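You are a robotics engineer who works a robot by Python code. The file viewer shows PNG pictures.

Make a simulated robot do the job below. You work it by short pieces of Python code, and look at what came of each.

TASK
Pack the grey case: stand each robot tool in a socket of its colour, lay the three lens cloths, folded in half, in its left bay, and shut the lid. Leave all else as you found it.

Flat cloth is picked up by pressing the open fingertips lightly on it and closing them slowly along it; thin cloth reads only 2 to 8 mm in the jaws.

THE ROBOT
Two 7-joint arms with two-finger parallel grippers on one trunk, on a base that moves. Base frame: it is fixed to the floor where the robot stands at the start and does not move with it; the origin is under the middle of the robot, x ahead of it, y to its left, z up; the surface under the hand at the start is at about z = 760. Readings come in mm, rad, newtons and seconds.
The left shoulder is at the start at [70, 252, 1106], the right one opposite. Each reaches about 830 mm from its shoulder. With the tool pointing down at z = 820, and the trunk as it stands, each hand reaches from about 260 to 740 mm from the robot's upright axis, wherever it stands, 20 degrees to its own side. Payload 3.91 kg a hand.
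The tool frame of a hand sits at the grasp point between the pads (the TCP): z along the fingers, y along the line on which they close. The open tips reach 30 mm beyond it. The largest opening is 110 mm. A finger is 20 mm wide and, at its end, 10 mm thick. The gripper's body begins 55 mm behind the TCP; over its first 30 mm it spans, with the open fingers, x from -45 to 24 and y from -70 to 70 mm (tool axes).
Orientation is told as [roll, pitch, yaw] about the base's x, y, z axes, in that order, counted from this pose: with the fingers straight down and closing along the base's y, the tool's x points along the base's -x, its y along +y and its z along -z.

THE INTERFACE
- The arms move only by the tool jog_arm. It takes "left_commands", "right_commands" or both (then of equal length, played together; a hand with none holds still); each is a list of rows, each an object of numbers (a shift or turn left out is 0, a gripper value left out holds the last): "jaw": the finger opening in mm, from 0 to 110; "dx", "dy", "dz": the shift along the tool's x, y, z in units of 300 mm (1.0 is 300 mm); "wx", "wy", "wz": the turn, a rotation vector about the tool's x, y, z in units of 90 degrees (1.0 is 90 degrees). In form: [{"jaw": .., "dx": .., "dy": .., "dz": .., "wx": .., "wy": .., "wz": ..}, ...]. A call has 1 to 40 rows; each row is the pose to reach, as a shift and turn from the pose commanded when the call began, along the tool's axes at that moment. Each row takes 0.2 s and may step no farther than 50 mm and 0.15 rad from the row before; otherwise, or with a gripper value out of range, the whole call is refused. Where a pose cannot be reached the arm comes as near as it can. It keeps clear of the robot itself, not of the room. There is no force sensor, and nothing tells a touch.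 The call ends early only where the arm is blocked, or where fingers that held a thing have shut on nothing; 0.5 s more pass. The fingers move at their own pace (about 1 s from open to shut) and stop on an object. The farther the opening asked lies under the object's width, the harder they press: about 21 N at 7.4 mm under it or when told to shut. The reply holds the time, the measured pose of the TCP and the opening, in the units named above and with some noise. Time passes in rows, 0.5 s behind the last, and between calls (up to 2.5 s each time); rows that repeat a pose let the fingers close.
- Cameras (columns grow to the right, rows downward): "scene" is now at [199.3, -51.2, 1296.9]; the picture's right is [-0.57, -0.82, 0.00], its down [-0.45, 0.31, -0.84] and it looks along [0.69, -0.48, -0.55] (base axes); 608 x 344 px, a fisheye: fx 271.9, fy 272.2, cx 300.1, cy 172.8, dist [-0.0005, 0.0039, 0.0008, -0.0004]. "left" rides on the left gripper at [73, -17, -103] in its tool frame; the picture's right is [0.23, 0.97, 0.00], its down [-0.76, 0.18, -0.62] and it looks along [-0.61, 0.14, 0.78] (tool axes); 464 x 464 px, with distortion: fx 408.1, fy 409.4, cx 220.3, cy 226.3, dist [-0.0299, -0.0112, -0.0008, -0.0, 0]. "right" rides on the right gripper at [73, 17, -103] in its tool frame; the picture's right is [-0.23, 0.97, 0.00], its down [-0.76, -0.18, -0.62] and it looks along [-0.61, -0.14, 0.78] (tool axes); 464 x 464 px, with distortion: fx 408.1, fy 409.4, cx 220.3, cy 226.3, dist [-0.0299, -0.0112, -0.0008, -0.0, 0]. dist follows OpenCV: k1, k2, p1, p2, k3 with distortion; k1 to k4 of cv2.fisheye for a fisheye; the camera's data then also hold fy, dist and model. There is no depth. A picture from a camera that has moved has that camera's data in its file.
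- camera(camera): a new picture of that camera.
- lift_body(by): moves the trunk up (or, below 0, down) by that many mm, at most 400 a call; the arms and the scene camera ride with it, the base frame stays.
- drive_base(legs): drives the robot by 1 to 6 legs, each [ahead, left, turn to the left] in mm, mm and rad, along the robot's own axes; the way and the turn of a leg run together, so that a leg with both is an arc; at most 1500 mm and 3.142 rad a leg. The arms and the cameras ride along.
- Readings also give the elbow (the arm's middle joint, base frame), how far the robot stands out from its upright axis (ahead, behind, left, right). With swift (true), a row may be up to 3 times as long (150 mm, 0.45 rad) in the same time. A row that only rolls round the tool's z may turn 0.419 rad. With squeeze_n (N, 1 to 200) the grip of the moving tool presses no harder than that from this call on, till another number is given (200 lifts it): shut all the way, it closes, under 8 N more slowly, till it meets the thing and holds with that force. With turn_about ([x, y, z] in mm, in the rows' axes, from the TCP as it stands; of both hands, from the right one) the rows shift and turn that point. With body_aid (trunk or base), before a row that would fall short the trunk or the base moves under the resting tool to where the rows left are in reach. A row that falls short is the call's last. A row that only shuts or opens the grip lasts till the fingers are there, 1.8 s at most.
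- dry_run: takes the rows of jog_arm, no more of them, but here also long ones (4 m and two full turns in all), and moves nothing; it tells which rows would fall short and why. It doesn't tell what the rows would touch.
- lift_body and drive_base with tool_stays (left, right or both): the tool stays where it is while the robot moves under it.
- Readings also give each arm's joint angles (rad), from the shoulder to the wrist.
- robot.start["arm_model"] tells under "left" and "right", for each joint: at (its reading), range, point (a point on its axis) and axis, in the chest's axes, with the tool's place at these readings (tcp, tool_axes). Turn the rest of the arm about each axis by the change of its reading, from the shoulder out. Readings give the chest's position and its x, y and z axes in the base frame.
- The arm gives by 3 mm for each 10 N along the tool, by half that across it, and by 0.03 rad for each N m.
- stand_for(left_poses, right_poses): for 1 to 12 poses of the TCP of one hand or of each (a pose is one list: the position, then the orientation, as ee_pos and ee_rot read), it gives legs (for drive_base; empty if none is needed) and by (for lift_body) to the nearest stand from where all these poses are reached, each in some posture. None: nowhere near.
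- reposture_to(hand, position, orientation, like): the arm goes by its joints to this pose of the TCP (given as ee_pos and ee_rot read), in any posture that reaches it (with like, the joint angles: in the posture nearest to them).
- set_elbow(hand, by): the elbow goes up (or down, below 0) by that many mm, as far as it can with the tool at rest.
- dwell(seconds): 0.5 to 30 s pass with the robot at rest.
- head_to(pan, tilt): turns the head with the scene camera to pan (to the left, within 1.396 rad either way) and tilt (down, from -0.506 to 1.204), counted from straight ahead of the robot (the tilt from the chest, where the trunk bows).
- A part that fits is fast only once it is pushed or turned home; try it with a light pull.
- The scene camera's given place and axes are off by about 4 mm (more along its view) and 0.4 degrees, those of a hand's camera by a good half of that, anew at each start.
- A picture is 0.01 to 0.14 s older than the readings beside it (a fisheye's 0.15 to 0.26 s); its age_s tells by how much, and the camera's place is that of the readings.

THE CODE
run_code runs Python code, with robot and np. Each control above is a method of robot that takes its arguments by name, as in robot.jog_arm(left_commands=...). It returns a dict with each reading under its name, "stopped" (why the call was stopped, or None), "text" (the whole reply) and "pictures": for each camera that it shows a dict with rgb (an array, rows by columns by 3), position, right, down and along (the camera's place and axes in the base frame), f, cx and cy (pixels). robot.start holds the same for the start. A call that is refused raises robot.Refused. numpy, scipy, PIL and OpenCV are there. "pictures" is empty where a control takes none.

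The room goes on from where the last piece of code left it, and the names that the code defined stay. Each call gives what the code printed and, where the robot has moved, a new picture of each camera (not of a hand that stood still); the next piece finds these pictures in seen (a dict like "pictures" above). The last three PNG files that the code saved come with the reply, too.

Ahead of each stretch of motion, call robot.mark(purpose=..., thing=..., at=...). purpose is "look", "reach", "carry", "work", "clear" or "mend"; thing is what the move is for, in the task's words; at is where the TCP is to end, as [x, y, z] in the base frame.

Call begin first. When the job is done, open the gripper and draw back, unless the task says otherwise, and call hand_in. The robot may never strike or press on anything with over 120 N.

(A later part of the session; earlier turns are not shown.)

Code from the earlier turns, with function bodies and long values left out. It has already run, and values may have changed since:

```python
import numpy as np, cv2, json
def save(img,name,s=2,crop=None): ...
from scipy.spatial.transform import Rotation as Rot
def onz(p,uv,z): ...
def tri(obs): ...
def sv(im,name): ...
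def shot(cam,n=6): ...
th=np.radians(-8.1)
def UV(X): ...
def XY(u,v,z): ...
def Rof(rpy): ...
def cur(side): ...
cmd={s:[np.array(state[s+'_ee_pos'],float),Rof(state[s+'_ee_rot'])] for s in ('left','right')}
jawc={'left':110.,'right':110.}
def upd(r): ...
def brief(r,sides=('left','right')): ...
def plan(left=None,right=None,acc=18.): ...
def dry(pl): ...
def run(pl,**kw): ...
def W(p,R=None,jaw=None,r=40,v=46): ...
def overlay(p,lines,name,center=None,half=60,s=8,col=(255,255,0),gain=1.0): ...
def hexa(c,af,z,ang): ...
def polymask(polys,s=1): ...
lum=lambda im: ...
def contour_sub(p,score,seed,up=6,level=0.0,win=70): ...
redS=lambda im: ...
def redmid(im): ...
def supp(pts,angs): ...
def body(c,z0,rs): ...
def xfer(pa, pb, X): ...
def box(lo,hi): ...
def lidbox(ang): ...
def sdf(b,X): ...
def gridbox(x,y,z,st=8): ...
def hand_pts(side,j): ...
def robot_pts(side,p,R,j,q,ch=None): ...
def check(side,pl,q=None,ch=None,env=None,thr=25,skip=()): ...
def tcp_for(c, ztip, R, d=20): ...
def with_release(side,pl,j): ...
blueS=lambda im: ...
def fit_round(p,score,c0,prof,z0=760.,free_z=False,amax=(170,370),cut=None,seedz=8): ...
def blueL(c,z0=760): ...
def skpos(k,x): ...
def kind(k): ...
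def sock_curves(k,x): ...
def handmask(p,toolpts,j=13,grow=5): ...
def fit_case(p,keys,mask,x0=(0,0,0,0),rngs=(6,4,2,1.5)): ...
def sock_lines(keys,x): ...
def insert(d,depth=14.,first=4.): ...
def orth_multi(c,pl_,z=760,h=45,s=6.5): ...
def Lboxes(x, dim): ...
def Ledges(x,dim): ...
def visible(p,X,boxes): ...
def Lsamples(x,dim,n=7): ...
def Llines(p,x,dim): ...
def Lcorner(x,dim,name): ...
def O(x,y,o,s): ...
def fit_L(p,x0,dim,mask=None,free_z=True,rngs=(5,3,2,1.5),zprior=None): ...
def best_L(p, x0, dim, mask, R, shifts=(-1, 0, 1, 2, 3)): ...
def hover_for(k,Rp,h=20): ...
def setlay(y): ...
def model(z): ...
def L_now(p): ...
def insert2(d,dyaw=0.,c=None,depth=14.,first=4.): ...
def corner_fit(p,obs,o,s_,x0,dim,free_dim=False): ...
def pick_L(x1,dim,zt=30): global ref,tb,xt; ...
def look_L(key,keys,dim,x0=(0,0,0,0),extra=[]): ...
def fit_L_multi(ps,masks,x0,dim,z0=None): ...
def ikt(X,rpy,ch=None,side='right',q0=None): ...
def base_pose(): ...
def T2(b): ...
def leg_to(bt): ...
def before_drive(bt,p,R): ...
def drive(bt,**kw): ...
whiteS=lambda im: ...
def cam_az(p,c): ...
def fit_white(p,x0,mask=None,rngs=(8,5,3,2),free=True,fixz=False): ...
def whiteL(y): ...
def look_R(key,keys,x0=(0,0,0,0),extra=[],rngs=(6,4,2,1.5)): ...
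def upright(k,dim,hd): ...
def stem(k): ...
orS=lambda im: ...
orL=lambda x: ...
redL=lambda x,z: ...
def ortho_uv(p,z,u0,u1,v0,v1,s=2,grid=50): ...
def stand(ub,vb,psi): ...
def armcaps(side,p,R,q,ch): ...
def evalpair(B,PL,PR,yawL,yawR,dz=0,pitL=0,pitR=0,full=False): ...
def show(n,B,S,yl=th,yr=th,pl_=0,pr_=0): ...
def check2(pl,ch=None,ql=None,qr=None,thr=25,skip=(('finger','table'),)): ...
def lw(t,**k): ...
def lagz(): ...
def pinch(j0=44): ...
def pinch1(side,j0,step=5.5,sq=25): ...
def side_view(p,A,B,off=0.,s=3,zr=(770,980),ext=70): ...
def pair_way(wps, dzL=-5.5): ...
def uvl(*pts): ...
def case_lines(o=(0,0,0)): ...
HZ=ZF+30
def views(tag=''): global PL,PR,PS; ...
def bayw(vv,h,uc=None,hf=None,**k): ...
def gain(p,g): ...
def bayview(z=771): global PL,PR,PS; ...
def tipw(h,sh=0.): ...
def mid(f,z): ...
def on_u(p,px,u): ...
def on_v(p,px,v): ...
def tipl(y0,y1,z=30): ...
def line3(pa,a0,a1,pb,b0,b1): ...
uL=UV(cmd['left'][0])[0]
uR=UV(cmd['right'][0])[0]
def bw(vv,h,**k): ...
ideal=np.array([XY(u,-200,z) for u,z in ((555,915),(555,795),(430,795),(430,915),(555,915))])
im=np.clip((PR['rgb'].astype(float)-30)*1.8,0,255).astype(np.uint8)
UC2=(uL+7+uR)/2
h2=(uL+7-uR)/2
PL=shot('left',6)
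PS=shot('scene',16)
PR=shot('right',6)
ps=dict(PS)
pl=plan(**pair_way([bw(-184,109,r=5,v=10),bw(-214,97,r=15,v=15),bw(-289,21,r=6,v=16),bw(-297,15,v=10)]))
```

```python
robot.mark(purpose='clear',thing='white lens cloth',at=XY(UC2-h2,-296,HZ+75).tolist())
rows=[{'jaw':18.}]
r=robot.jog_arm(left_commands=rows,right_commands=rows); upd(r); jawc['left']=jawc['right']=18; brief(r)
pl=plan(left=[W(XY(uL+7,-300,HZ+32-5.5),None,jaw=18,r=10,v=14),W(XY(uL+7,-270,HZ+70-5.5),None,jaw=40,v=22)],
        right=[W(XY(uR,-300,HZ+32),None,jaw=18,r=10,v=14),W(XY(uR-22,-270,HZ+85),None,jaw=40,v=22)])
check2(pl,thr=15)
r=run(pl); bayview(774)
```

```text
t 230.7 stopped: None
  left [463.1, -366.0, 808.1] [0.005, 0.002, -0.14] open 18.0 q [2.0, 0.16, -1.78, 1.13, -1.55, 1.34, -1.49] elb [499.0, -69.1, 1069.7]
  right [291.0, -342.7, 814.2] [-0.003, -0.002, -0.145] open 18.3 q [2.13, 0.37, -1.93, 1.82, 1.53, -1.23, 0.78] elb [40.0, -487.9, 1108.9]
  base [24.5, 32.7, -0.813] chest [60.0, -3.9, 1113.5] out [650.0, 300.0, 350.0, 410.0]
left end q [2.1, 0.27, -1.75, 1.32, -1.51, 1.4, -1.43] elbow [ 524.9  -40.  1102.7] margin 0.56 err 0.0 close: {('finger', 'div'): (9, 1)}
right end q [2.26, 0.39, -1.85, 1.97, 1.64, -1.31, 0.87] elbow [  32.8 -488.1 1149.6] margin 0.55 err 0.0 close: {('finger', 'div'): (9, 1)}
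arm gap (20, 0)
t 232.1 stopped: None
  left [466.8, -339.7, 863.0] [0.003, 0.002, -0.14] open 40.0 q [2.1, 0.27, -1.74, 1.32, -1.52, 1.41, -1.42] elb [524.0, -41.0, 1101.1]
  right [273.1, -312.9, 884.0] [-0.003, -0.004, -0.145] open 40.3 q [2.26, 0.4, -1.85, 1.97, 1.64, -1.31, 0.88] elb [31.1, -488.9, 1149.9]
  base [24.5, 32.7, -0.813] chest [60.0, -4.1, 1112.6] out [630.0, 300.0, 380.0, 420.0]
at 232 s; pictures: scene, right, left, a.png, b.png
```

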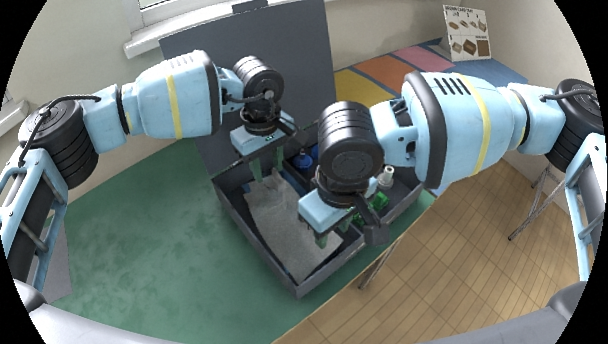

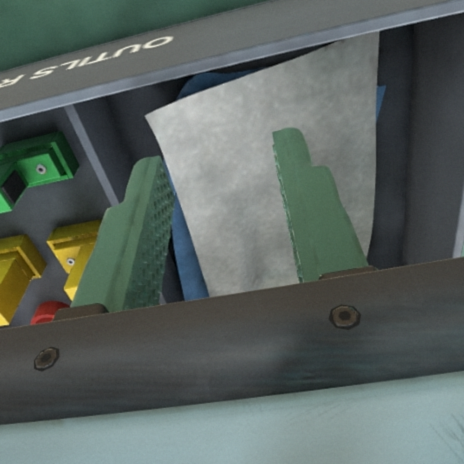

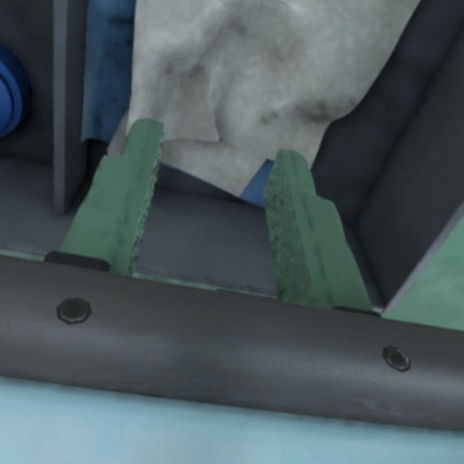

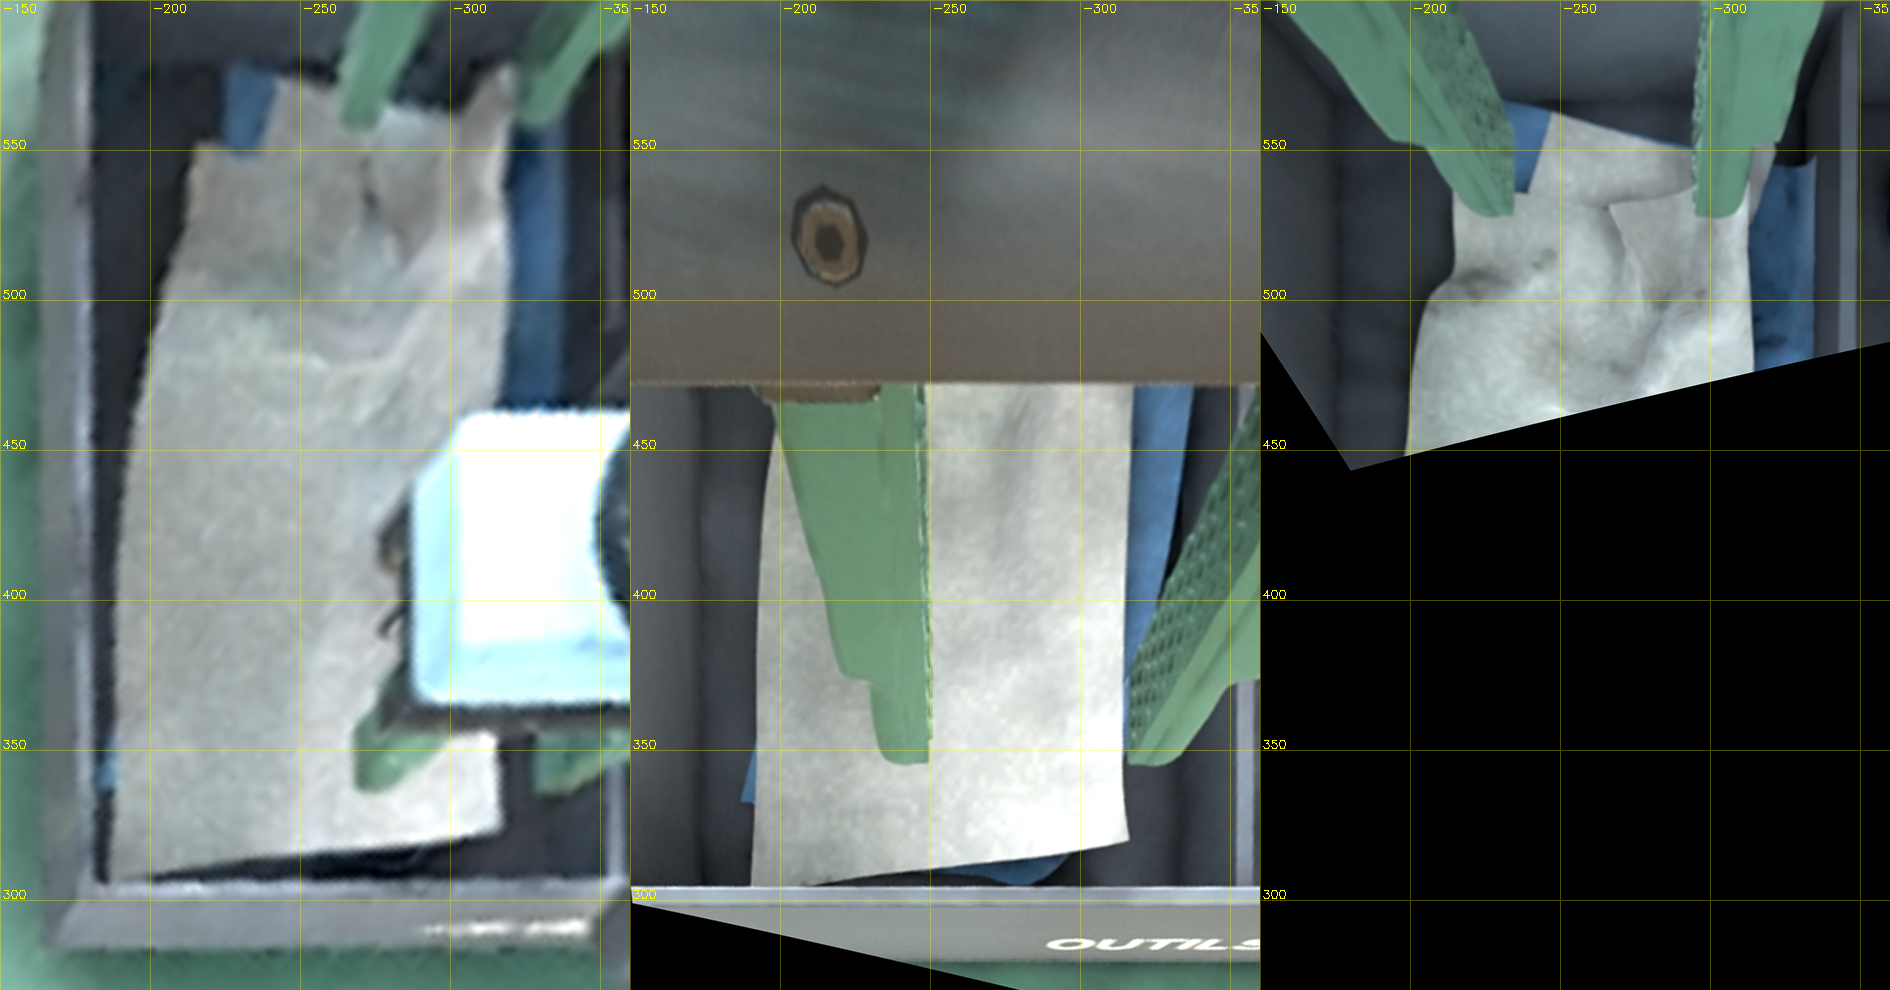

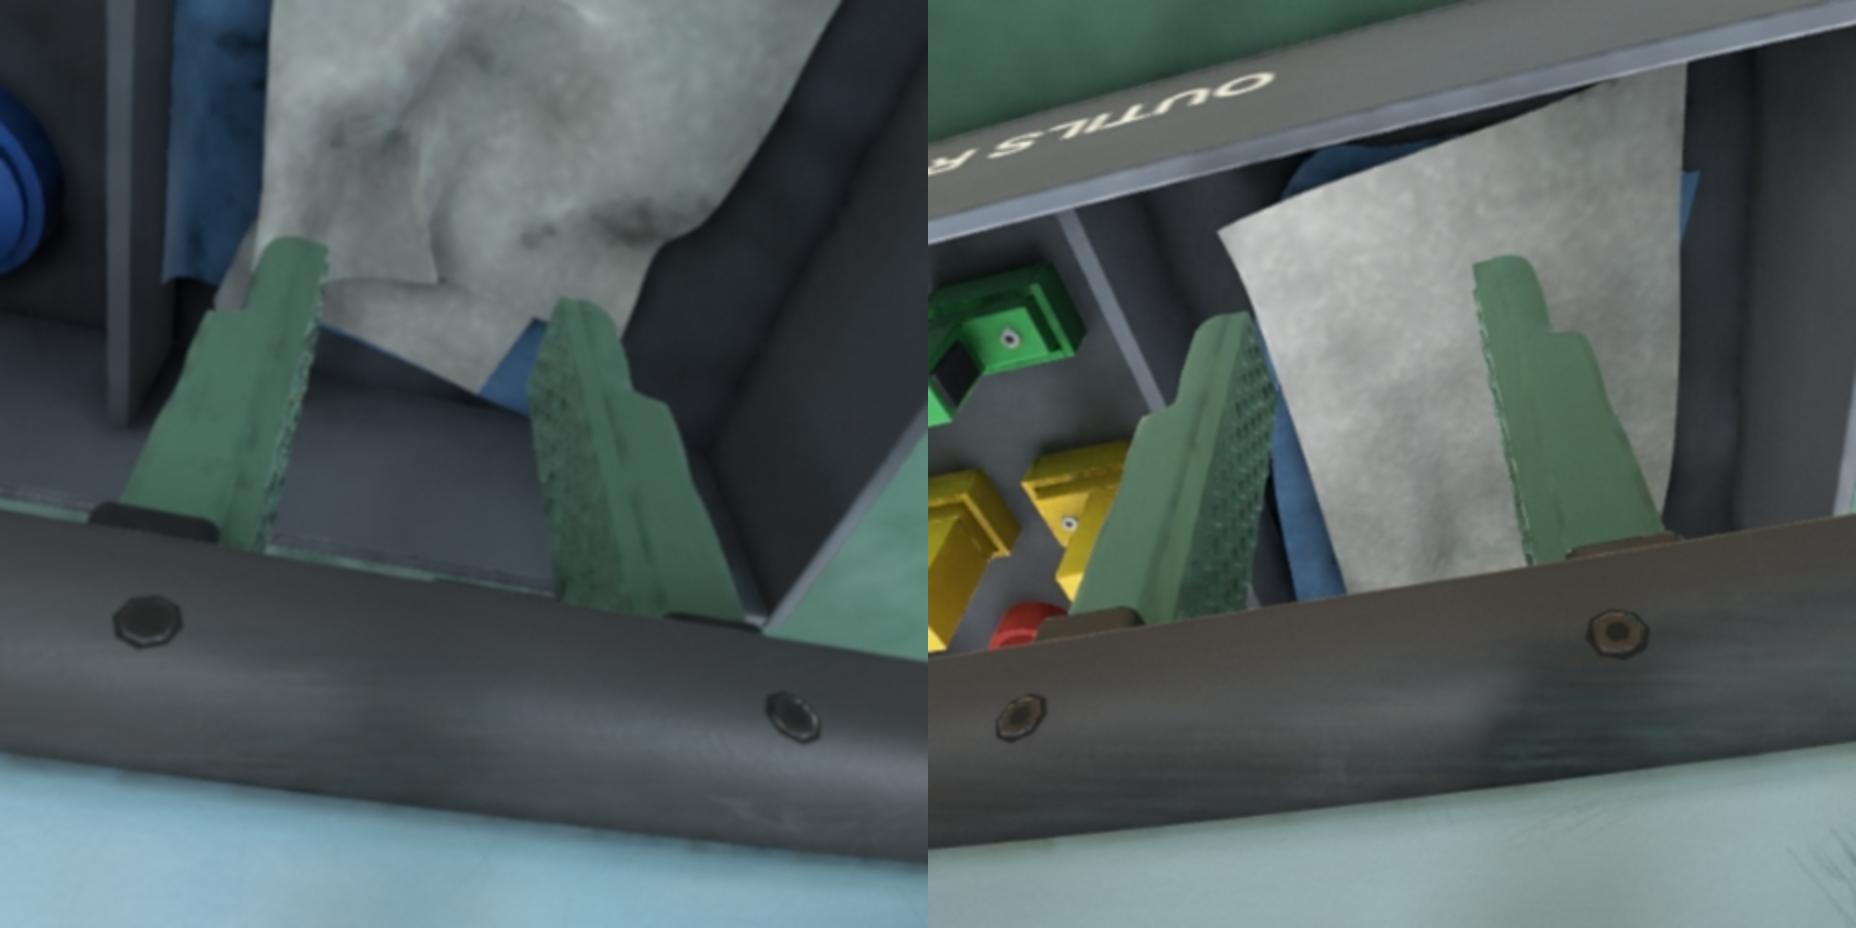

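```python
sv(ortho_uv(gain(PL,1.3),769,460,590,-350,-160,s=6,grid=20),'a.png')
Rs=Rof((0,0,th))@Rot.from_rotvec([0,-0.26,0]).as_matrix(); print(UV(Rs[:,2]),UV(Rs[:,0]))
def edgew(u,v,z): return XY(u,v,z)-Rs@np.array([10,0,30.])   # TCP for the tips' near edge at (u,v,z)
pl=plan(left=[W(edgew(548,-262,812),Rs,jaw=0,r=15,v=20),W(edgew(548,-262,783),Rs,jaw=0,v=12),W(edgew(548,-262,770),Rs,jaw=0,v=12),W(edgew(548,-230,770),Rs,jaw=0,v=12)])
plb=dict(left=pl['left'],right=[(cmd['right'][0],cmd['right'][1],40)]*len(pl['left'])); check2(plb,thr=25); dry(pl)
```

```text
[ 0.3  0.  -1. ] [-1.   0.  -0.3]
left end q [2.08, 0.35, -1.91, 1.48, -1.81, 1.29, -1.26] elbow [ 539.6  -17.7 1089.1] margin 0.61 err 0.0 close: {('finger', 'wallB'): (13, 10), ('body', 'lid'): (13, 10), ('body', 'wallL'): (15, 10)}
right end q [2.26, 0.39, -1.85, 1.97, 1.64, -1.31, 0.87] elbow [  32.8 -488.1 1149.7] margin 0.55 err 0.0 close: {}
arm gap (43, 0)
11 rows; dry: every row is in reach
at 232 s; pictures: scene, a.png
```

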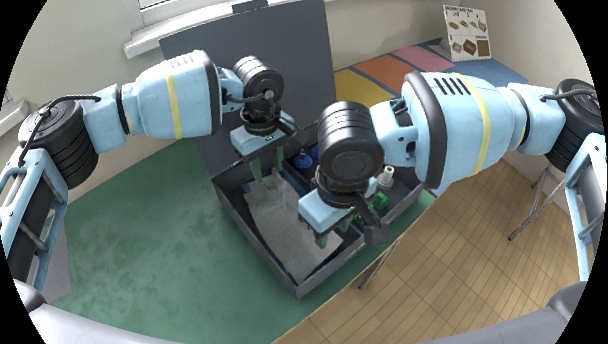

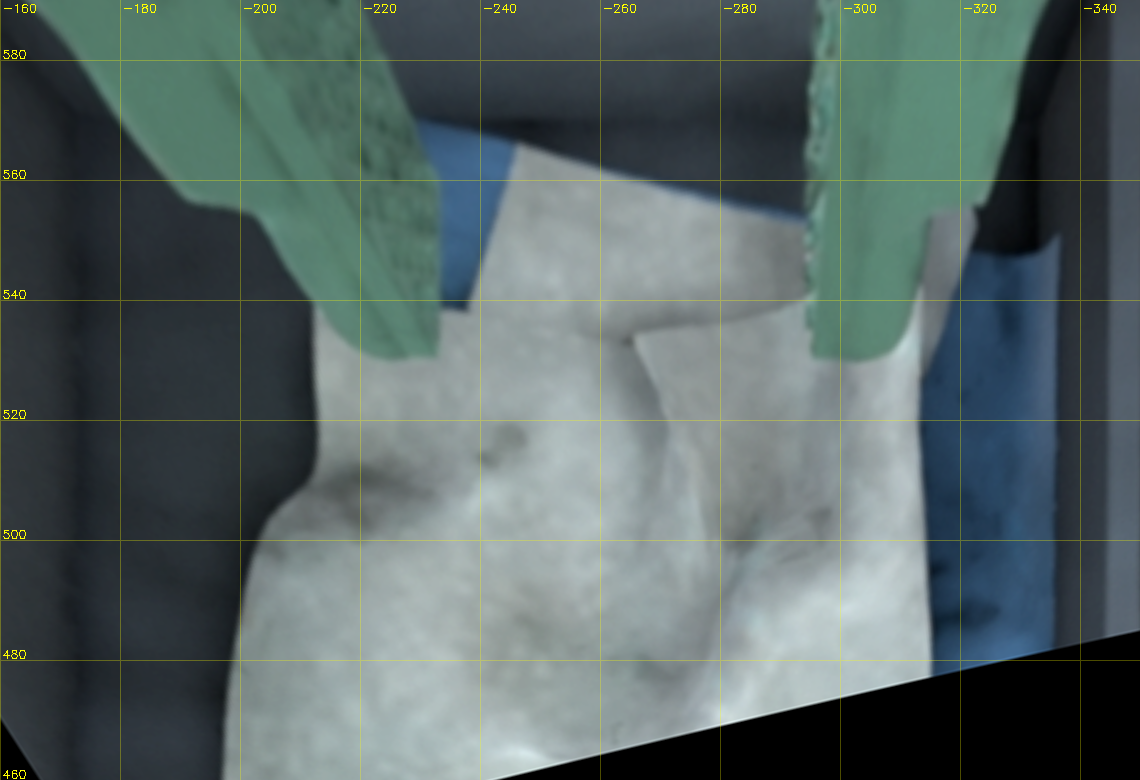

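```python
robot.mark(purpose='mend',thing='white lens cloth',at=edgew(548,-232,771).tolist())
pl=plan(left=[W(edgew(548,-262,812),Rs,jaw=3,r=15,v=20),W(edgew(548,-262,783),Rs,jaw=3,r=3,v=14),W(edgew(548,-262,771),Rs,jaw=3,v=6)])
d0={'left':np.zeros(3),'right':cur('right')[0]-cmd['right'][0]}
r=run(pl); print(lagz())
PL=shot('left',4); save(gain(PL,1.3)['rgb'],'b.png',2)
```

```text
t 234.3 stopped: None
  left [506.4, -336.7, 803.1] [0.002, -0.257, -0.14] open 1.9 q [2.06, 0.25, -1.89, 1.33, -1.78, 1.31, -1.32] elb [521.9, -44.0, 1083.1]
  base [24.5, 32.7, -0.813] chest [60.0, -4.2, 1112.6] out [640.0, 300.0, 380.0, 420.0]
{'left': [-1.1, 0.2, 0.5], 'right': [0.1, -0.1, -0.4]}
at 234 s; pictures: scene, left, b.png
```

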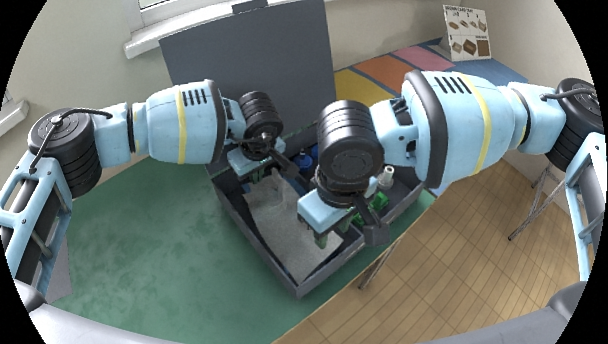

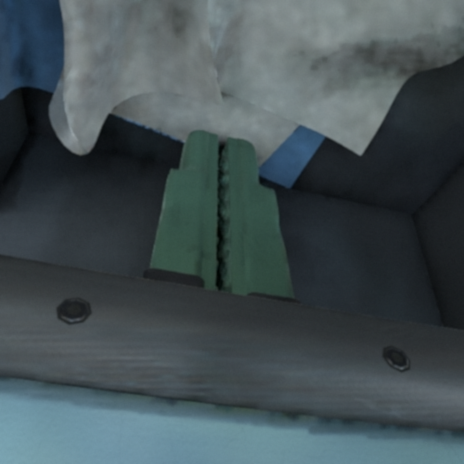

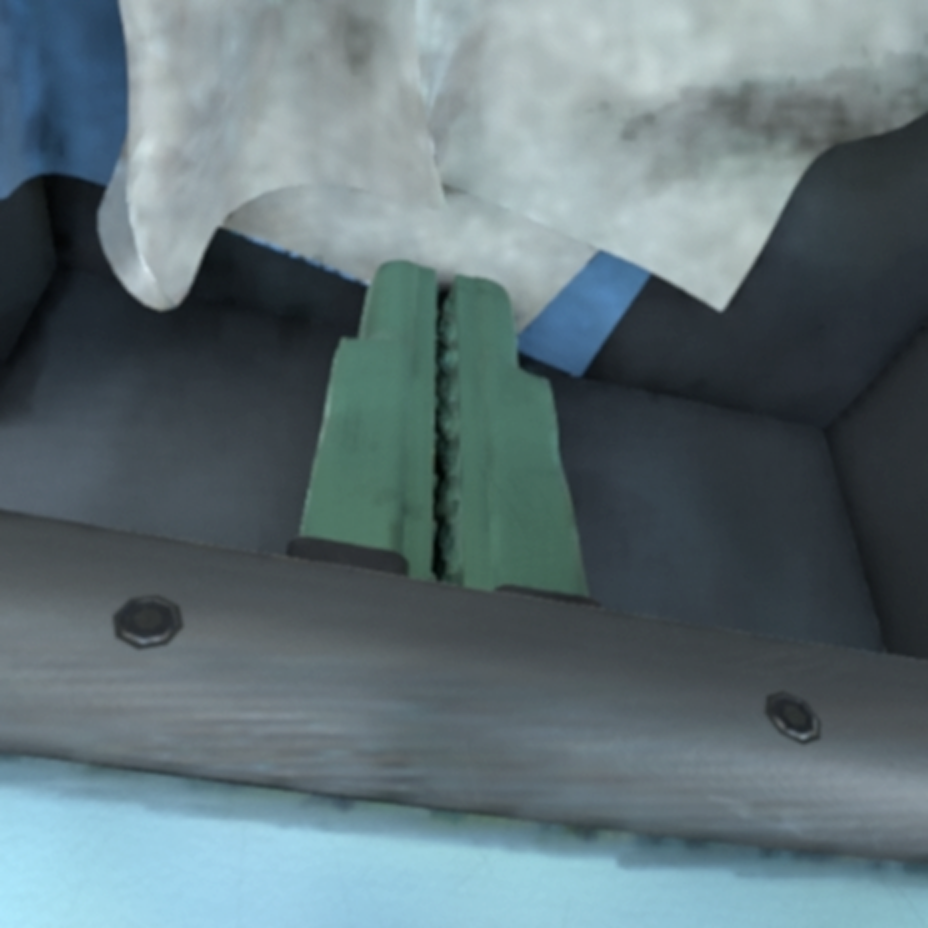

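```python
pl=plan(left=[W(edgew(548,-262,768.5),Rs,jaw=3,r=1,v=4),W(edgew(548,-230,768.5),Rs,jaw=3,v=6)])
r=run(pl); print(lagz())
PL=shot('left',4); save(gain(PL,1.3)['rgb'],'b.png',2); sv(ortho_uv(gain(PL,1.3),769,460,590,-350,-160,s=6,grid=20),'a.png')
```

```text
t 235.9 stopped: None
  left [511.0, -305.3, 800.1] [0.0, -0.257, -0.141] open 1.9 q [2.07, 0.34, -1.92, 1.47, -1.81, 1.28, -1.26] elb [538.1, -18.8, 1091.0]
  base [24.5, 32.7, -0.813] chest [59.7, -3.9, 1115.2] out [620.0, 300.0, 410.0, 420.0]
{'left': [-1.1, -0.1, 0.0], 'right': [0.1, 0.1, -0.5]}
at 236 s; pictures: scene, left, b.png, a.png
```

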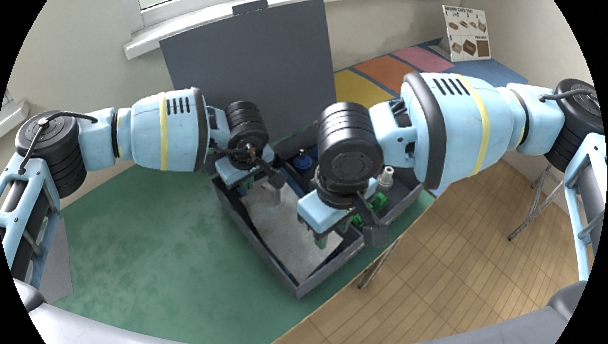

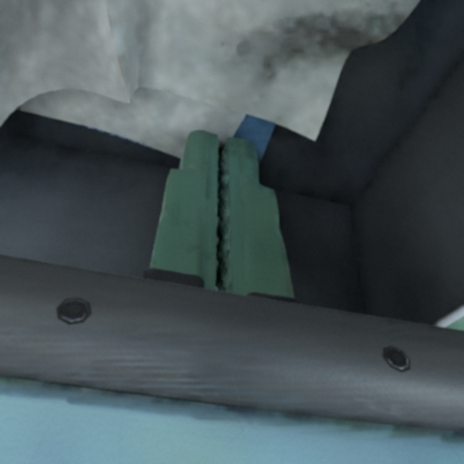

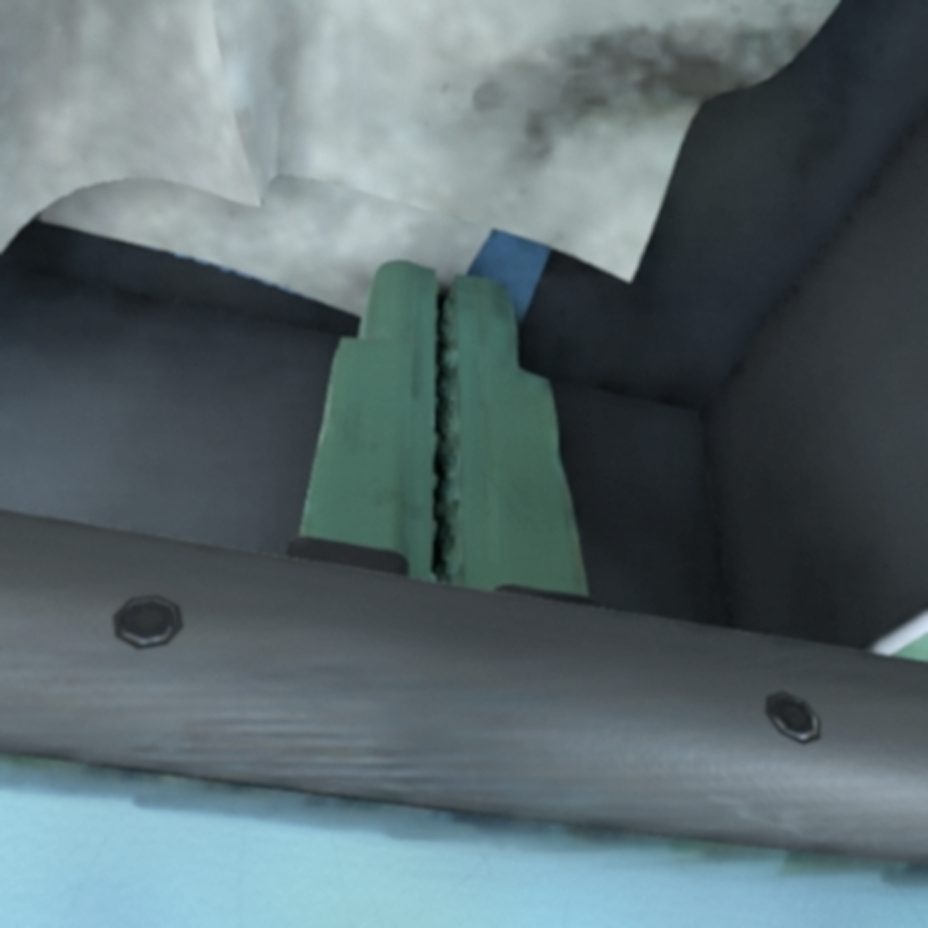

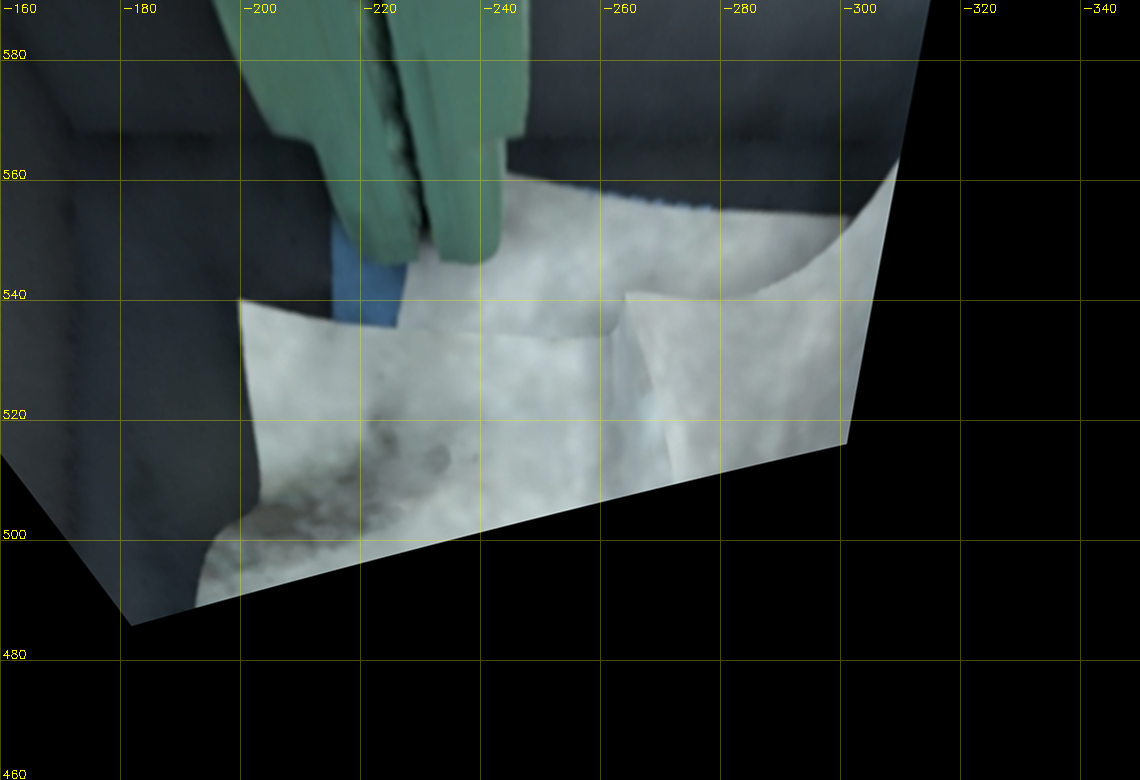

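```python
robot.mark(purpose='mend',thing='white lens cloth',at=edgew(547,-204,766).tolist())
pl=plan(left=[W(edgew(547,-231,765.5),Rs,jaw=3,v=4)])
r=run(pl); lg=lagz(); print(lg)
zz=765.5-max(0,min(2.5,1.8-lg['left'][2]))
pl=plan(left=[W(edgew(547,-231,zz),Rs,jaw=3,r=0.5,v=4),W(edgew(546,-204,zz),Rs,jaw=3,v=6)]) if zz<765.2 else plan(left=[W(edgew(546,-204,zz),Rs,jaw=3,v=6)])
plb=dict(left=pl['left'],right=[(cmd['right'][0],cmd['right'][1],40)]*len(pl['left'])); check2(plb,thr=25)
r=run(pl); print(zz,lagz())
PL=shot('left',4); save(gain(PL,1.3)['rgb'],'b.png',2); sv(ortho_uv(gain(PL,1.3),767,460,590,-350,-160,s=6,grid=20),'a.png')
```

```text
t 236.4 stopped: None
  left [510.3, -306.4, 799.3] [0.002, -0.257, -0.141] open 1.9 q [2.07, 0.34, -1.92, 1.46, -1.81, 1.28, -1.26] elb [537.1, -20.1, 1089.9]
  base [24.5, 32.7, -0.813] chest [59.5, -3.7, 1115.3] out [620.0, 300.0, 410.0, 420.0]
{'left': [-0.6, -0.4, 2.2], 'right': [0.0, 0.1, -0.3]}
left end q [2.08, 0.41, -1.94, 1.58, -1.84, 1.28, -1.22] elbow [ 550.4    2.3 1093.3] margin 0.62 err 0.0 close: {('finger', 'wallB'): (14, 0), ('body', 'lid'): (13, 0), ('body', 'wallL'): (10, 0), ('finger', 'wallL'): (14, 4)}
right end q [2.25, 0.39, -1.86, 1.96, 1.64, -1.31, 0.87] elbow [  33.  -487.7 1151.1] margin 0.55 err 0.0 close: {}
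arm gap (58, 0)
t 237.7 stopped: None
  left [512.3, -279.6, 799.1] [0.004, -0.264, -0.142] open 1.9 q [2.08, 0.41, -1.94, 1.58, -1.84, 1.28, -1.22] elb [549.9, 0.9, 1093.9]
  base [24.5, 32.7, -0.813] chest [59.5, -3.8, 1115.2] out [610.0, 300.0, 440.0, 420.0]
765.5 {'left': [-1.4, -0.4, 2.0], 'right': [-0.3, 0.3, -0.3]}
at 238 s; pictures: scene, left, b.png, a.png
```

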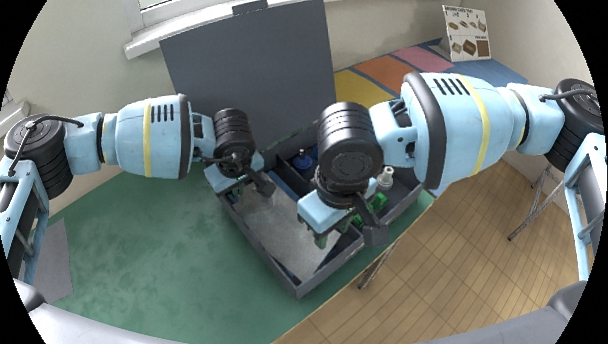

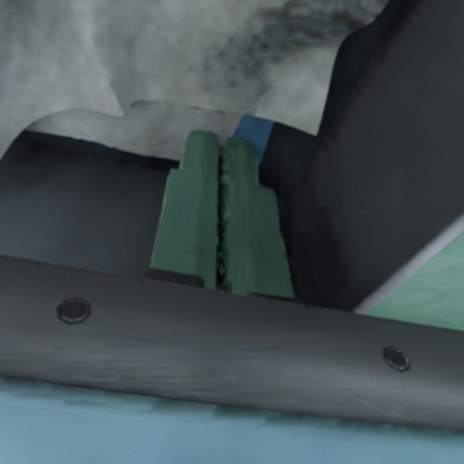

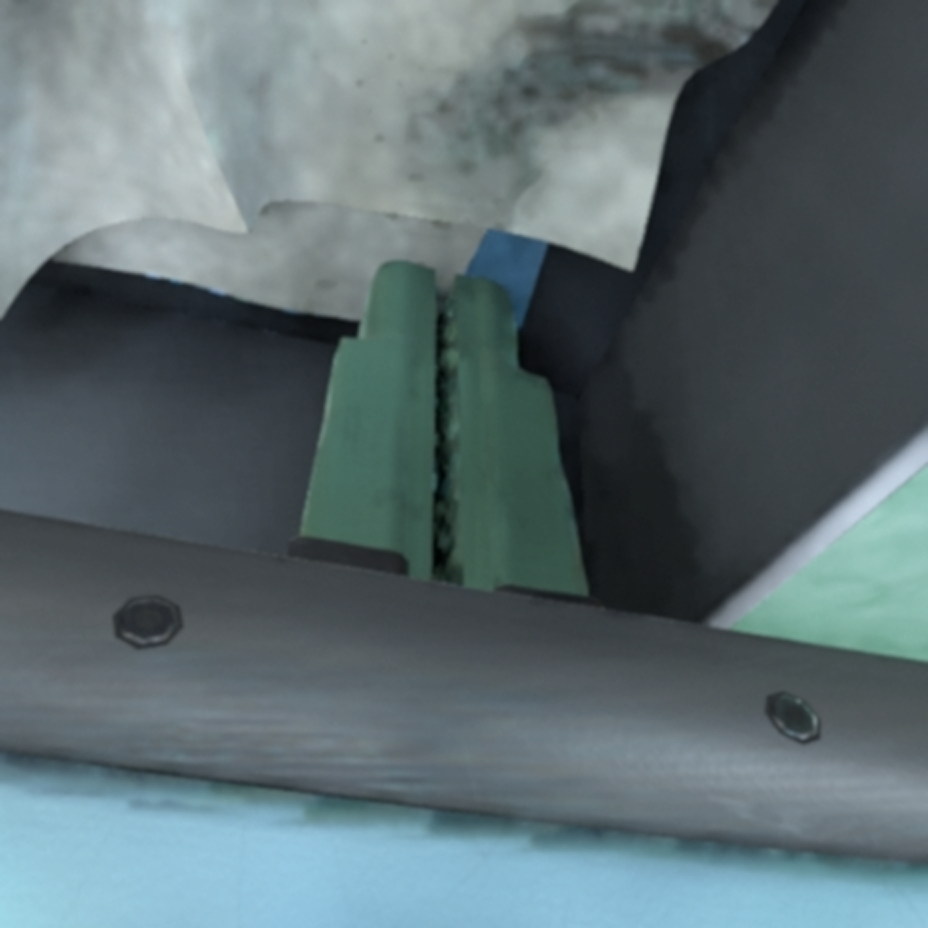

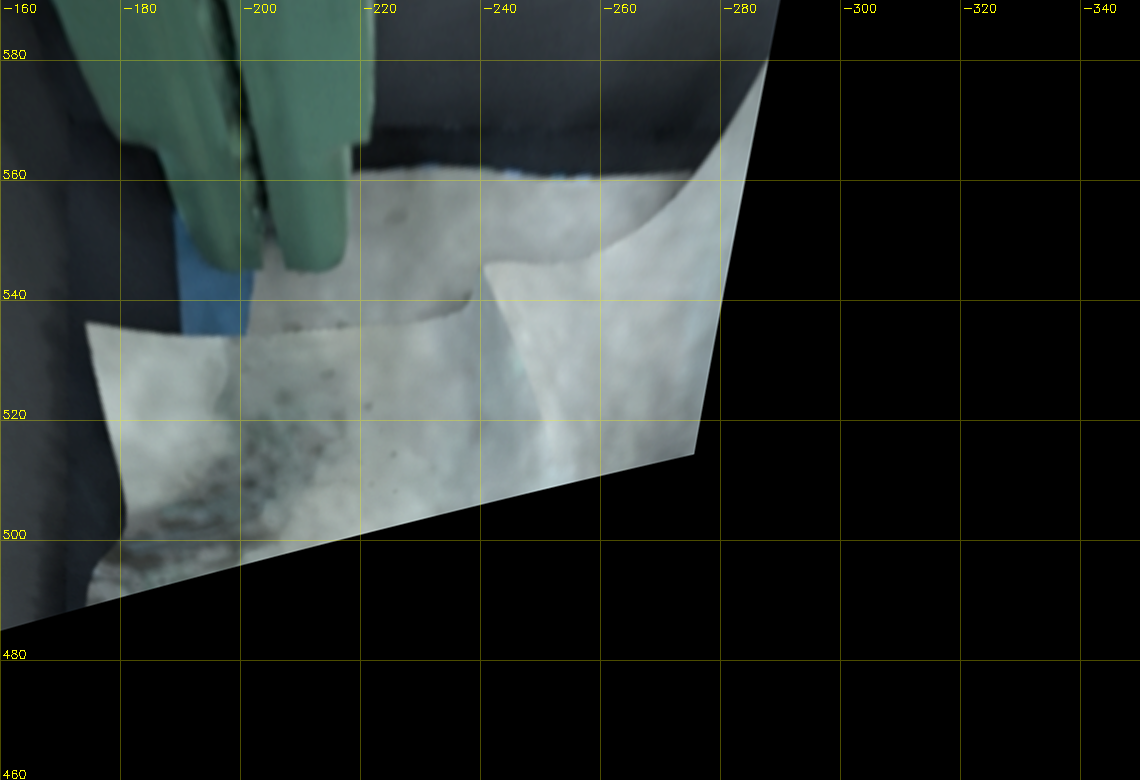

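```python
bayview(772)
```

```text
at 238 s; pictures: a.png, b.png
```

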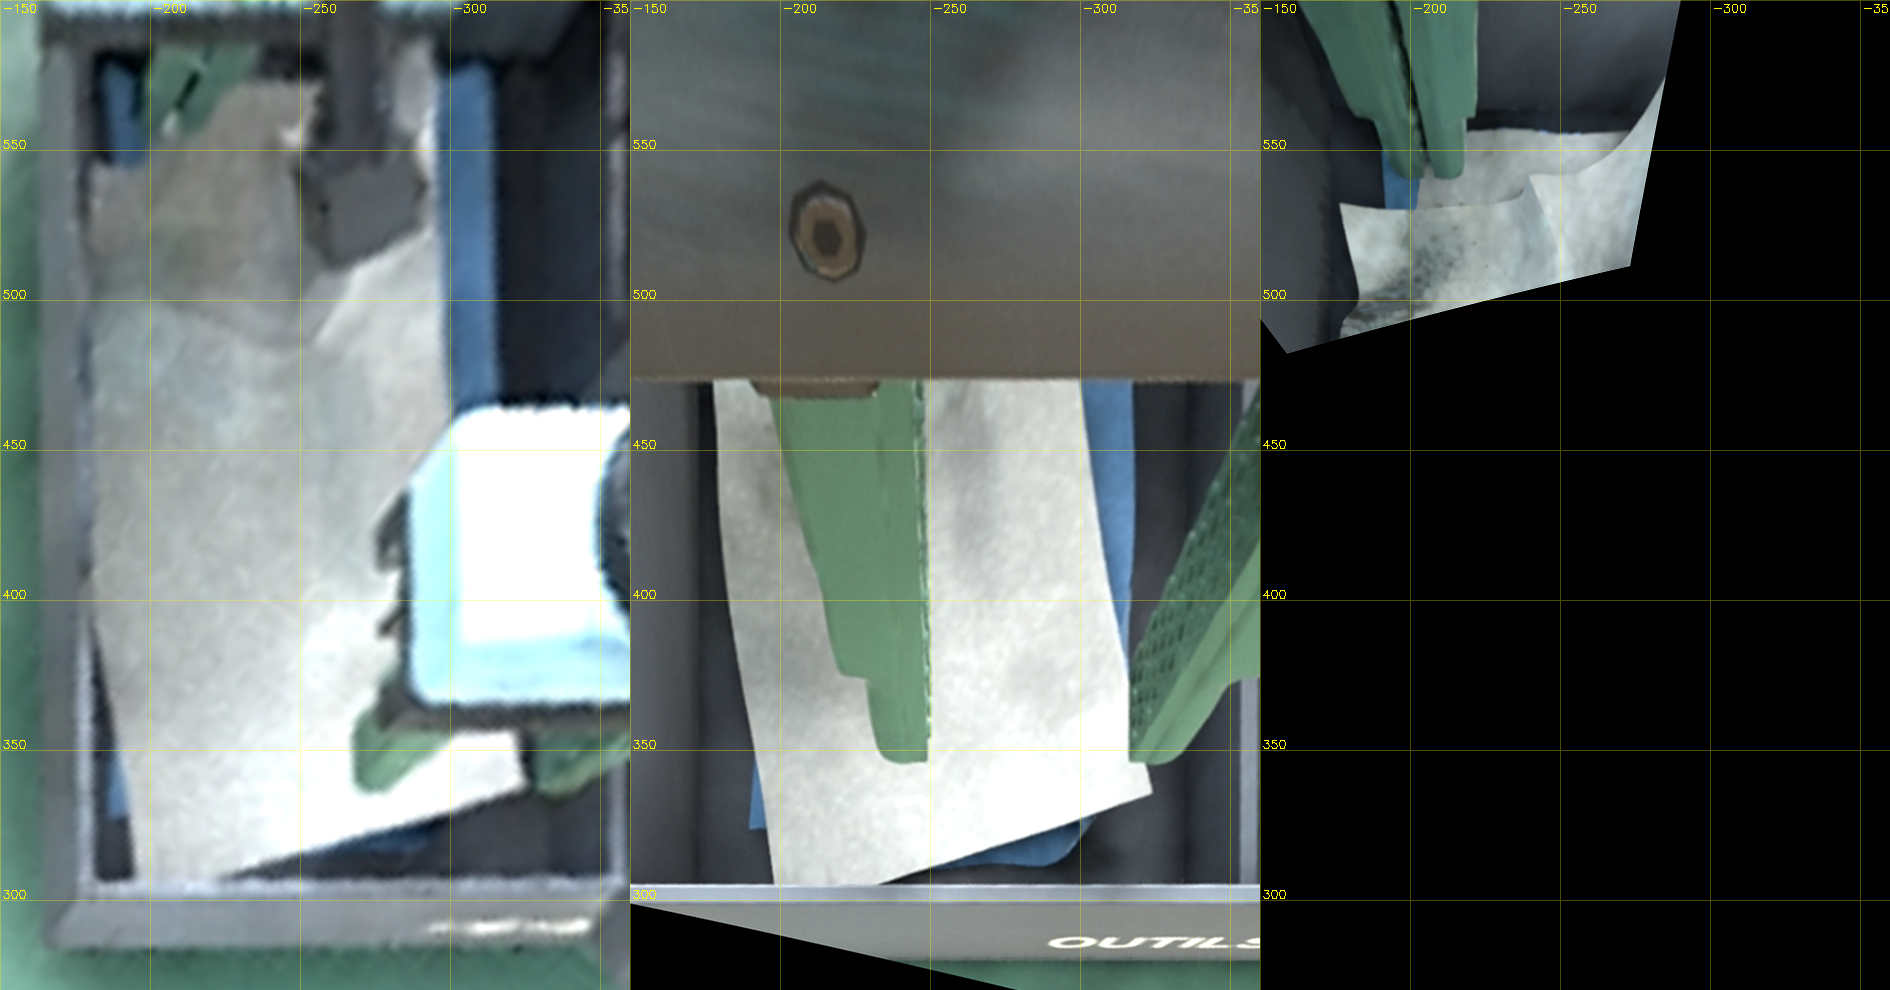

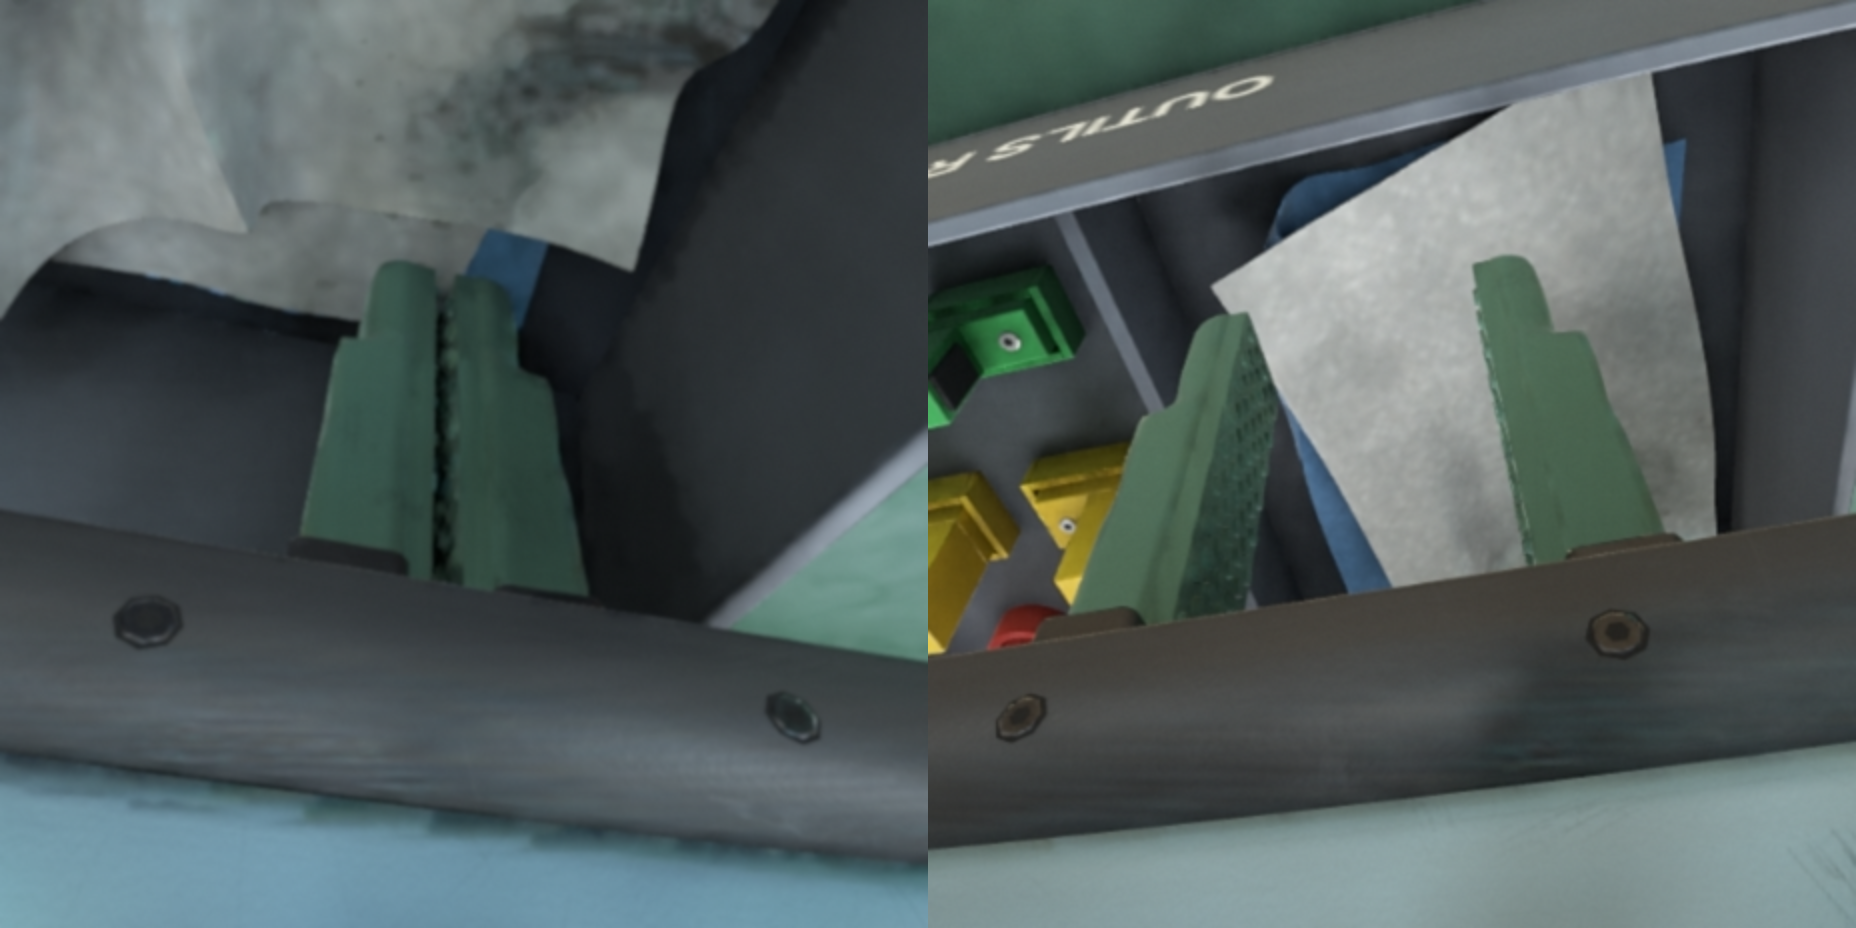

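```python
pL,RL=cur('left')
camT={k:RL.T@(np.array(PL[k])-(pL if k=='position' else 0)) for k in ('position','right','down','along')}
def camat(p,rpy):
    R=Rof(rpy); q=dict(PL); q['position']=np.array(p)+R@camT['position']
    for k in ('right','down','along'): q[k]=R@camT[k]
    return q
c1=camat([466.8,-339.7,863.0],(0.003,0.002,-0.14)); c2=camat([506.4,-336.7,803.1],(0.002,-0.257,-0.14))
for nm,a,b in (('peak',(218.5,141),(220.5,104)),('bottom corner',(241,196),(258,166)),('lobe left',(108,151),(49,108)),('lobe left b',(108,151),(62,143)),('flute edge',(332,122),(412,74)),('cross top/blue',(266,160),(299,126))):
    X,e=tri([(c1,a),(c2,b)]); print(nm,UV(X),e)
# scene + present left view
ps=dict(PS); ps['cx']=PS['cx']-3.3; ps['cy']=PS['cy']-3.6
overlay(ps,[],'a.png',center=XY(500,-245,780),half=40,s=13,gain=1.8)
```

```text
peak [ 528.5 -267.   779.2] [array([-1.2, -0.3]), array([1.9, 0.6])]
bottom corner [ 575.3 -241.1  752.4] [array([-0.3, -0. ]), array([0.5, 0. ])]
lobe left [ 549.  -321.2  774.3] [array([-1.1, -1.2]), array([2. , 1.9])]
lobe left b [ 537.3 -313.2  798.1] [array([6.9, 4.6]), array([-12.3,  -7.1])]
flute edge [ 512.3 -208.7  762.8] [array([-0.5,  0.4]), array([ 0.9, -0.6])]
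cross top/blue [ 541.4 -236.1  763.6] [array([-0.1,  0. ]), array([ 0.2, -0. ])]
a.png origin 222 157 scale 13
at 238 s; pictures: a.png
```

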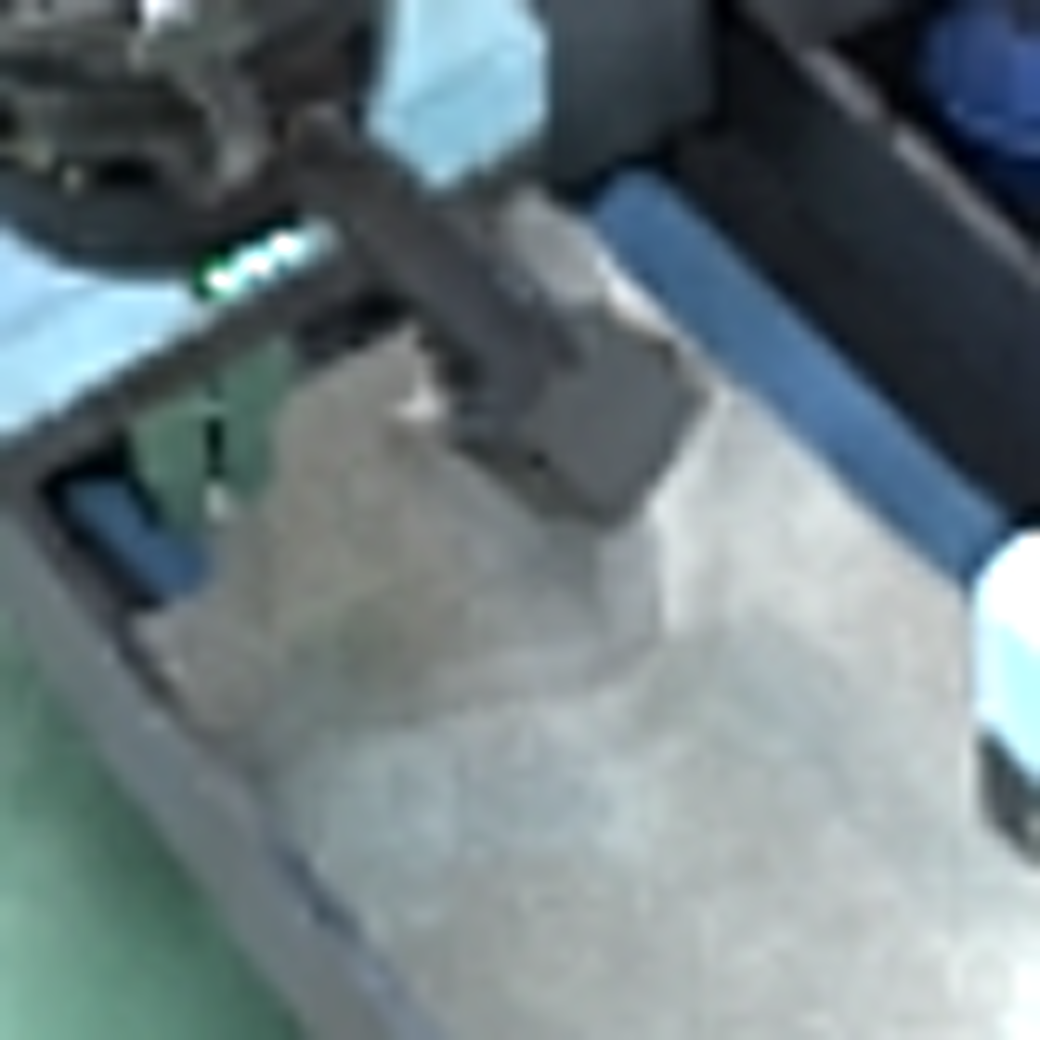

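```python
Rs2=Rof((0,0,th))@Rot.from_rotvec([0,-0.2,0]).as_matrix()
def tipc(u,v,z,R=None): R=Rs2 if R is None else R; return XY(u,v,z)-30*R[:,2]
Rt=Rof((0,0,th))
pl=plan(left=[W(edgew(546,-208,800),Rs,jaw=3,r=10,v=16),W(tipc(545,-240,816),Rs2,jaw=34,r=15,v=18),W(tipc(543,-268,814),Rs2,jaw=34,v=16)],
        right=[W(XY(322,-262,862),Rt,jaw=56,r=10,v=18),W(XY(334,-250,835),Rt,jaw=56,r=10,v=18),W(XY(338,-246,816),Rt,jaw=56,v=12)])
check2(pl,thr=20)
robot.mark(purpose='mend',thing='white lens cloth',at=tipc(543,-272,787).tolist())
r=run(pl)
PL=shot('left',6); PS=shot('scene',12); PR=shot('right',3); save(gain(PL,1.3)['rgb'],'b.png',2); sv(ortho_uv(gain(PL,1.3),790,460,590,-350,-160,s=6,grid=20),'a.png')
ps=dict(PS); ps['cx']=PS['cx']-3.3; ps['cy']=PS['cy']-3.6
overlay(ps,[],'c.png',center=XY(500,-245,780),half=40,s=13,gain=1.8)
```

```text
left end q [2.11, 0.25, -1.85, 1.35, -1.68, 1.35, -1.34] elbow [ 521.6  -43.8 1106.4] margin 0.63 err 0.0 close: {('finger', 'wallL'): (16, 2), ('finger', 'wallB'): (15, 1), ('body', 'lid'): (17, 0)}
right end q [2.13, 0.27, -1.93, 1.84, 1.52, -1.23, 0.91] elbow [  70.9 -469.8 1110.4] margin 0.56 err 0.0 close: {}
arm gap (21, 6)
t 239.6 stopped: None
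  left [492.2, -341.2, 844.4] [0.007, -0.203, -0.14] open 34.1 q [2.11, 0.25, -1.84, 1.35, -1.69, 1.37, -1.34] elb [520.9, -45.0, 1105.0]
  right [299.0, -291.6, 816.7] [-0.003, -0.002, -0.145] open 56.1 q [2.12, 0.27, -1.91, 1.85, 1.51, -1.24, 0.92] elb [68.9, -471.0, 1107.0]
  base [24.5, 32.7, -0.813] chest [59.8, -3.8, 1115.2] out [640.0, 300.0, 380.0, 380.0]
c.png origin 222 157 scale 13
at 240 s; pictures: scene, right, left, b.png, a.png, c.png
```

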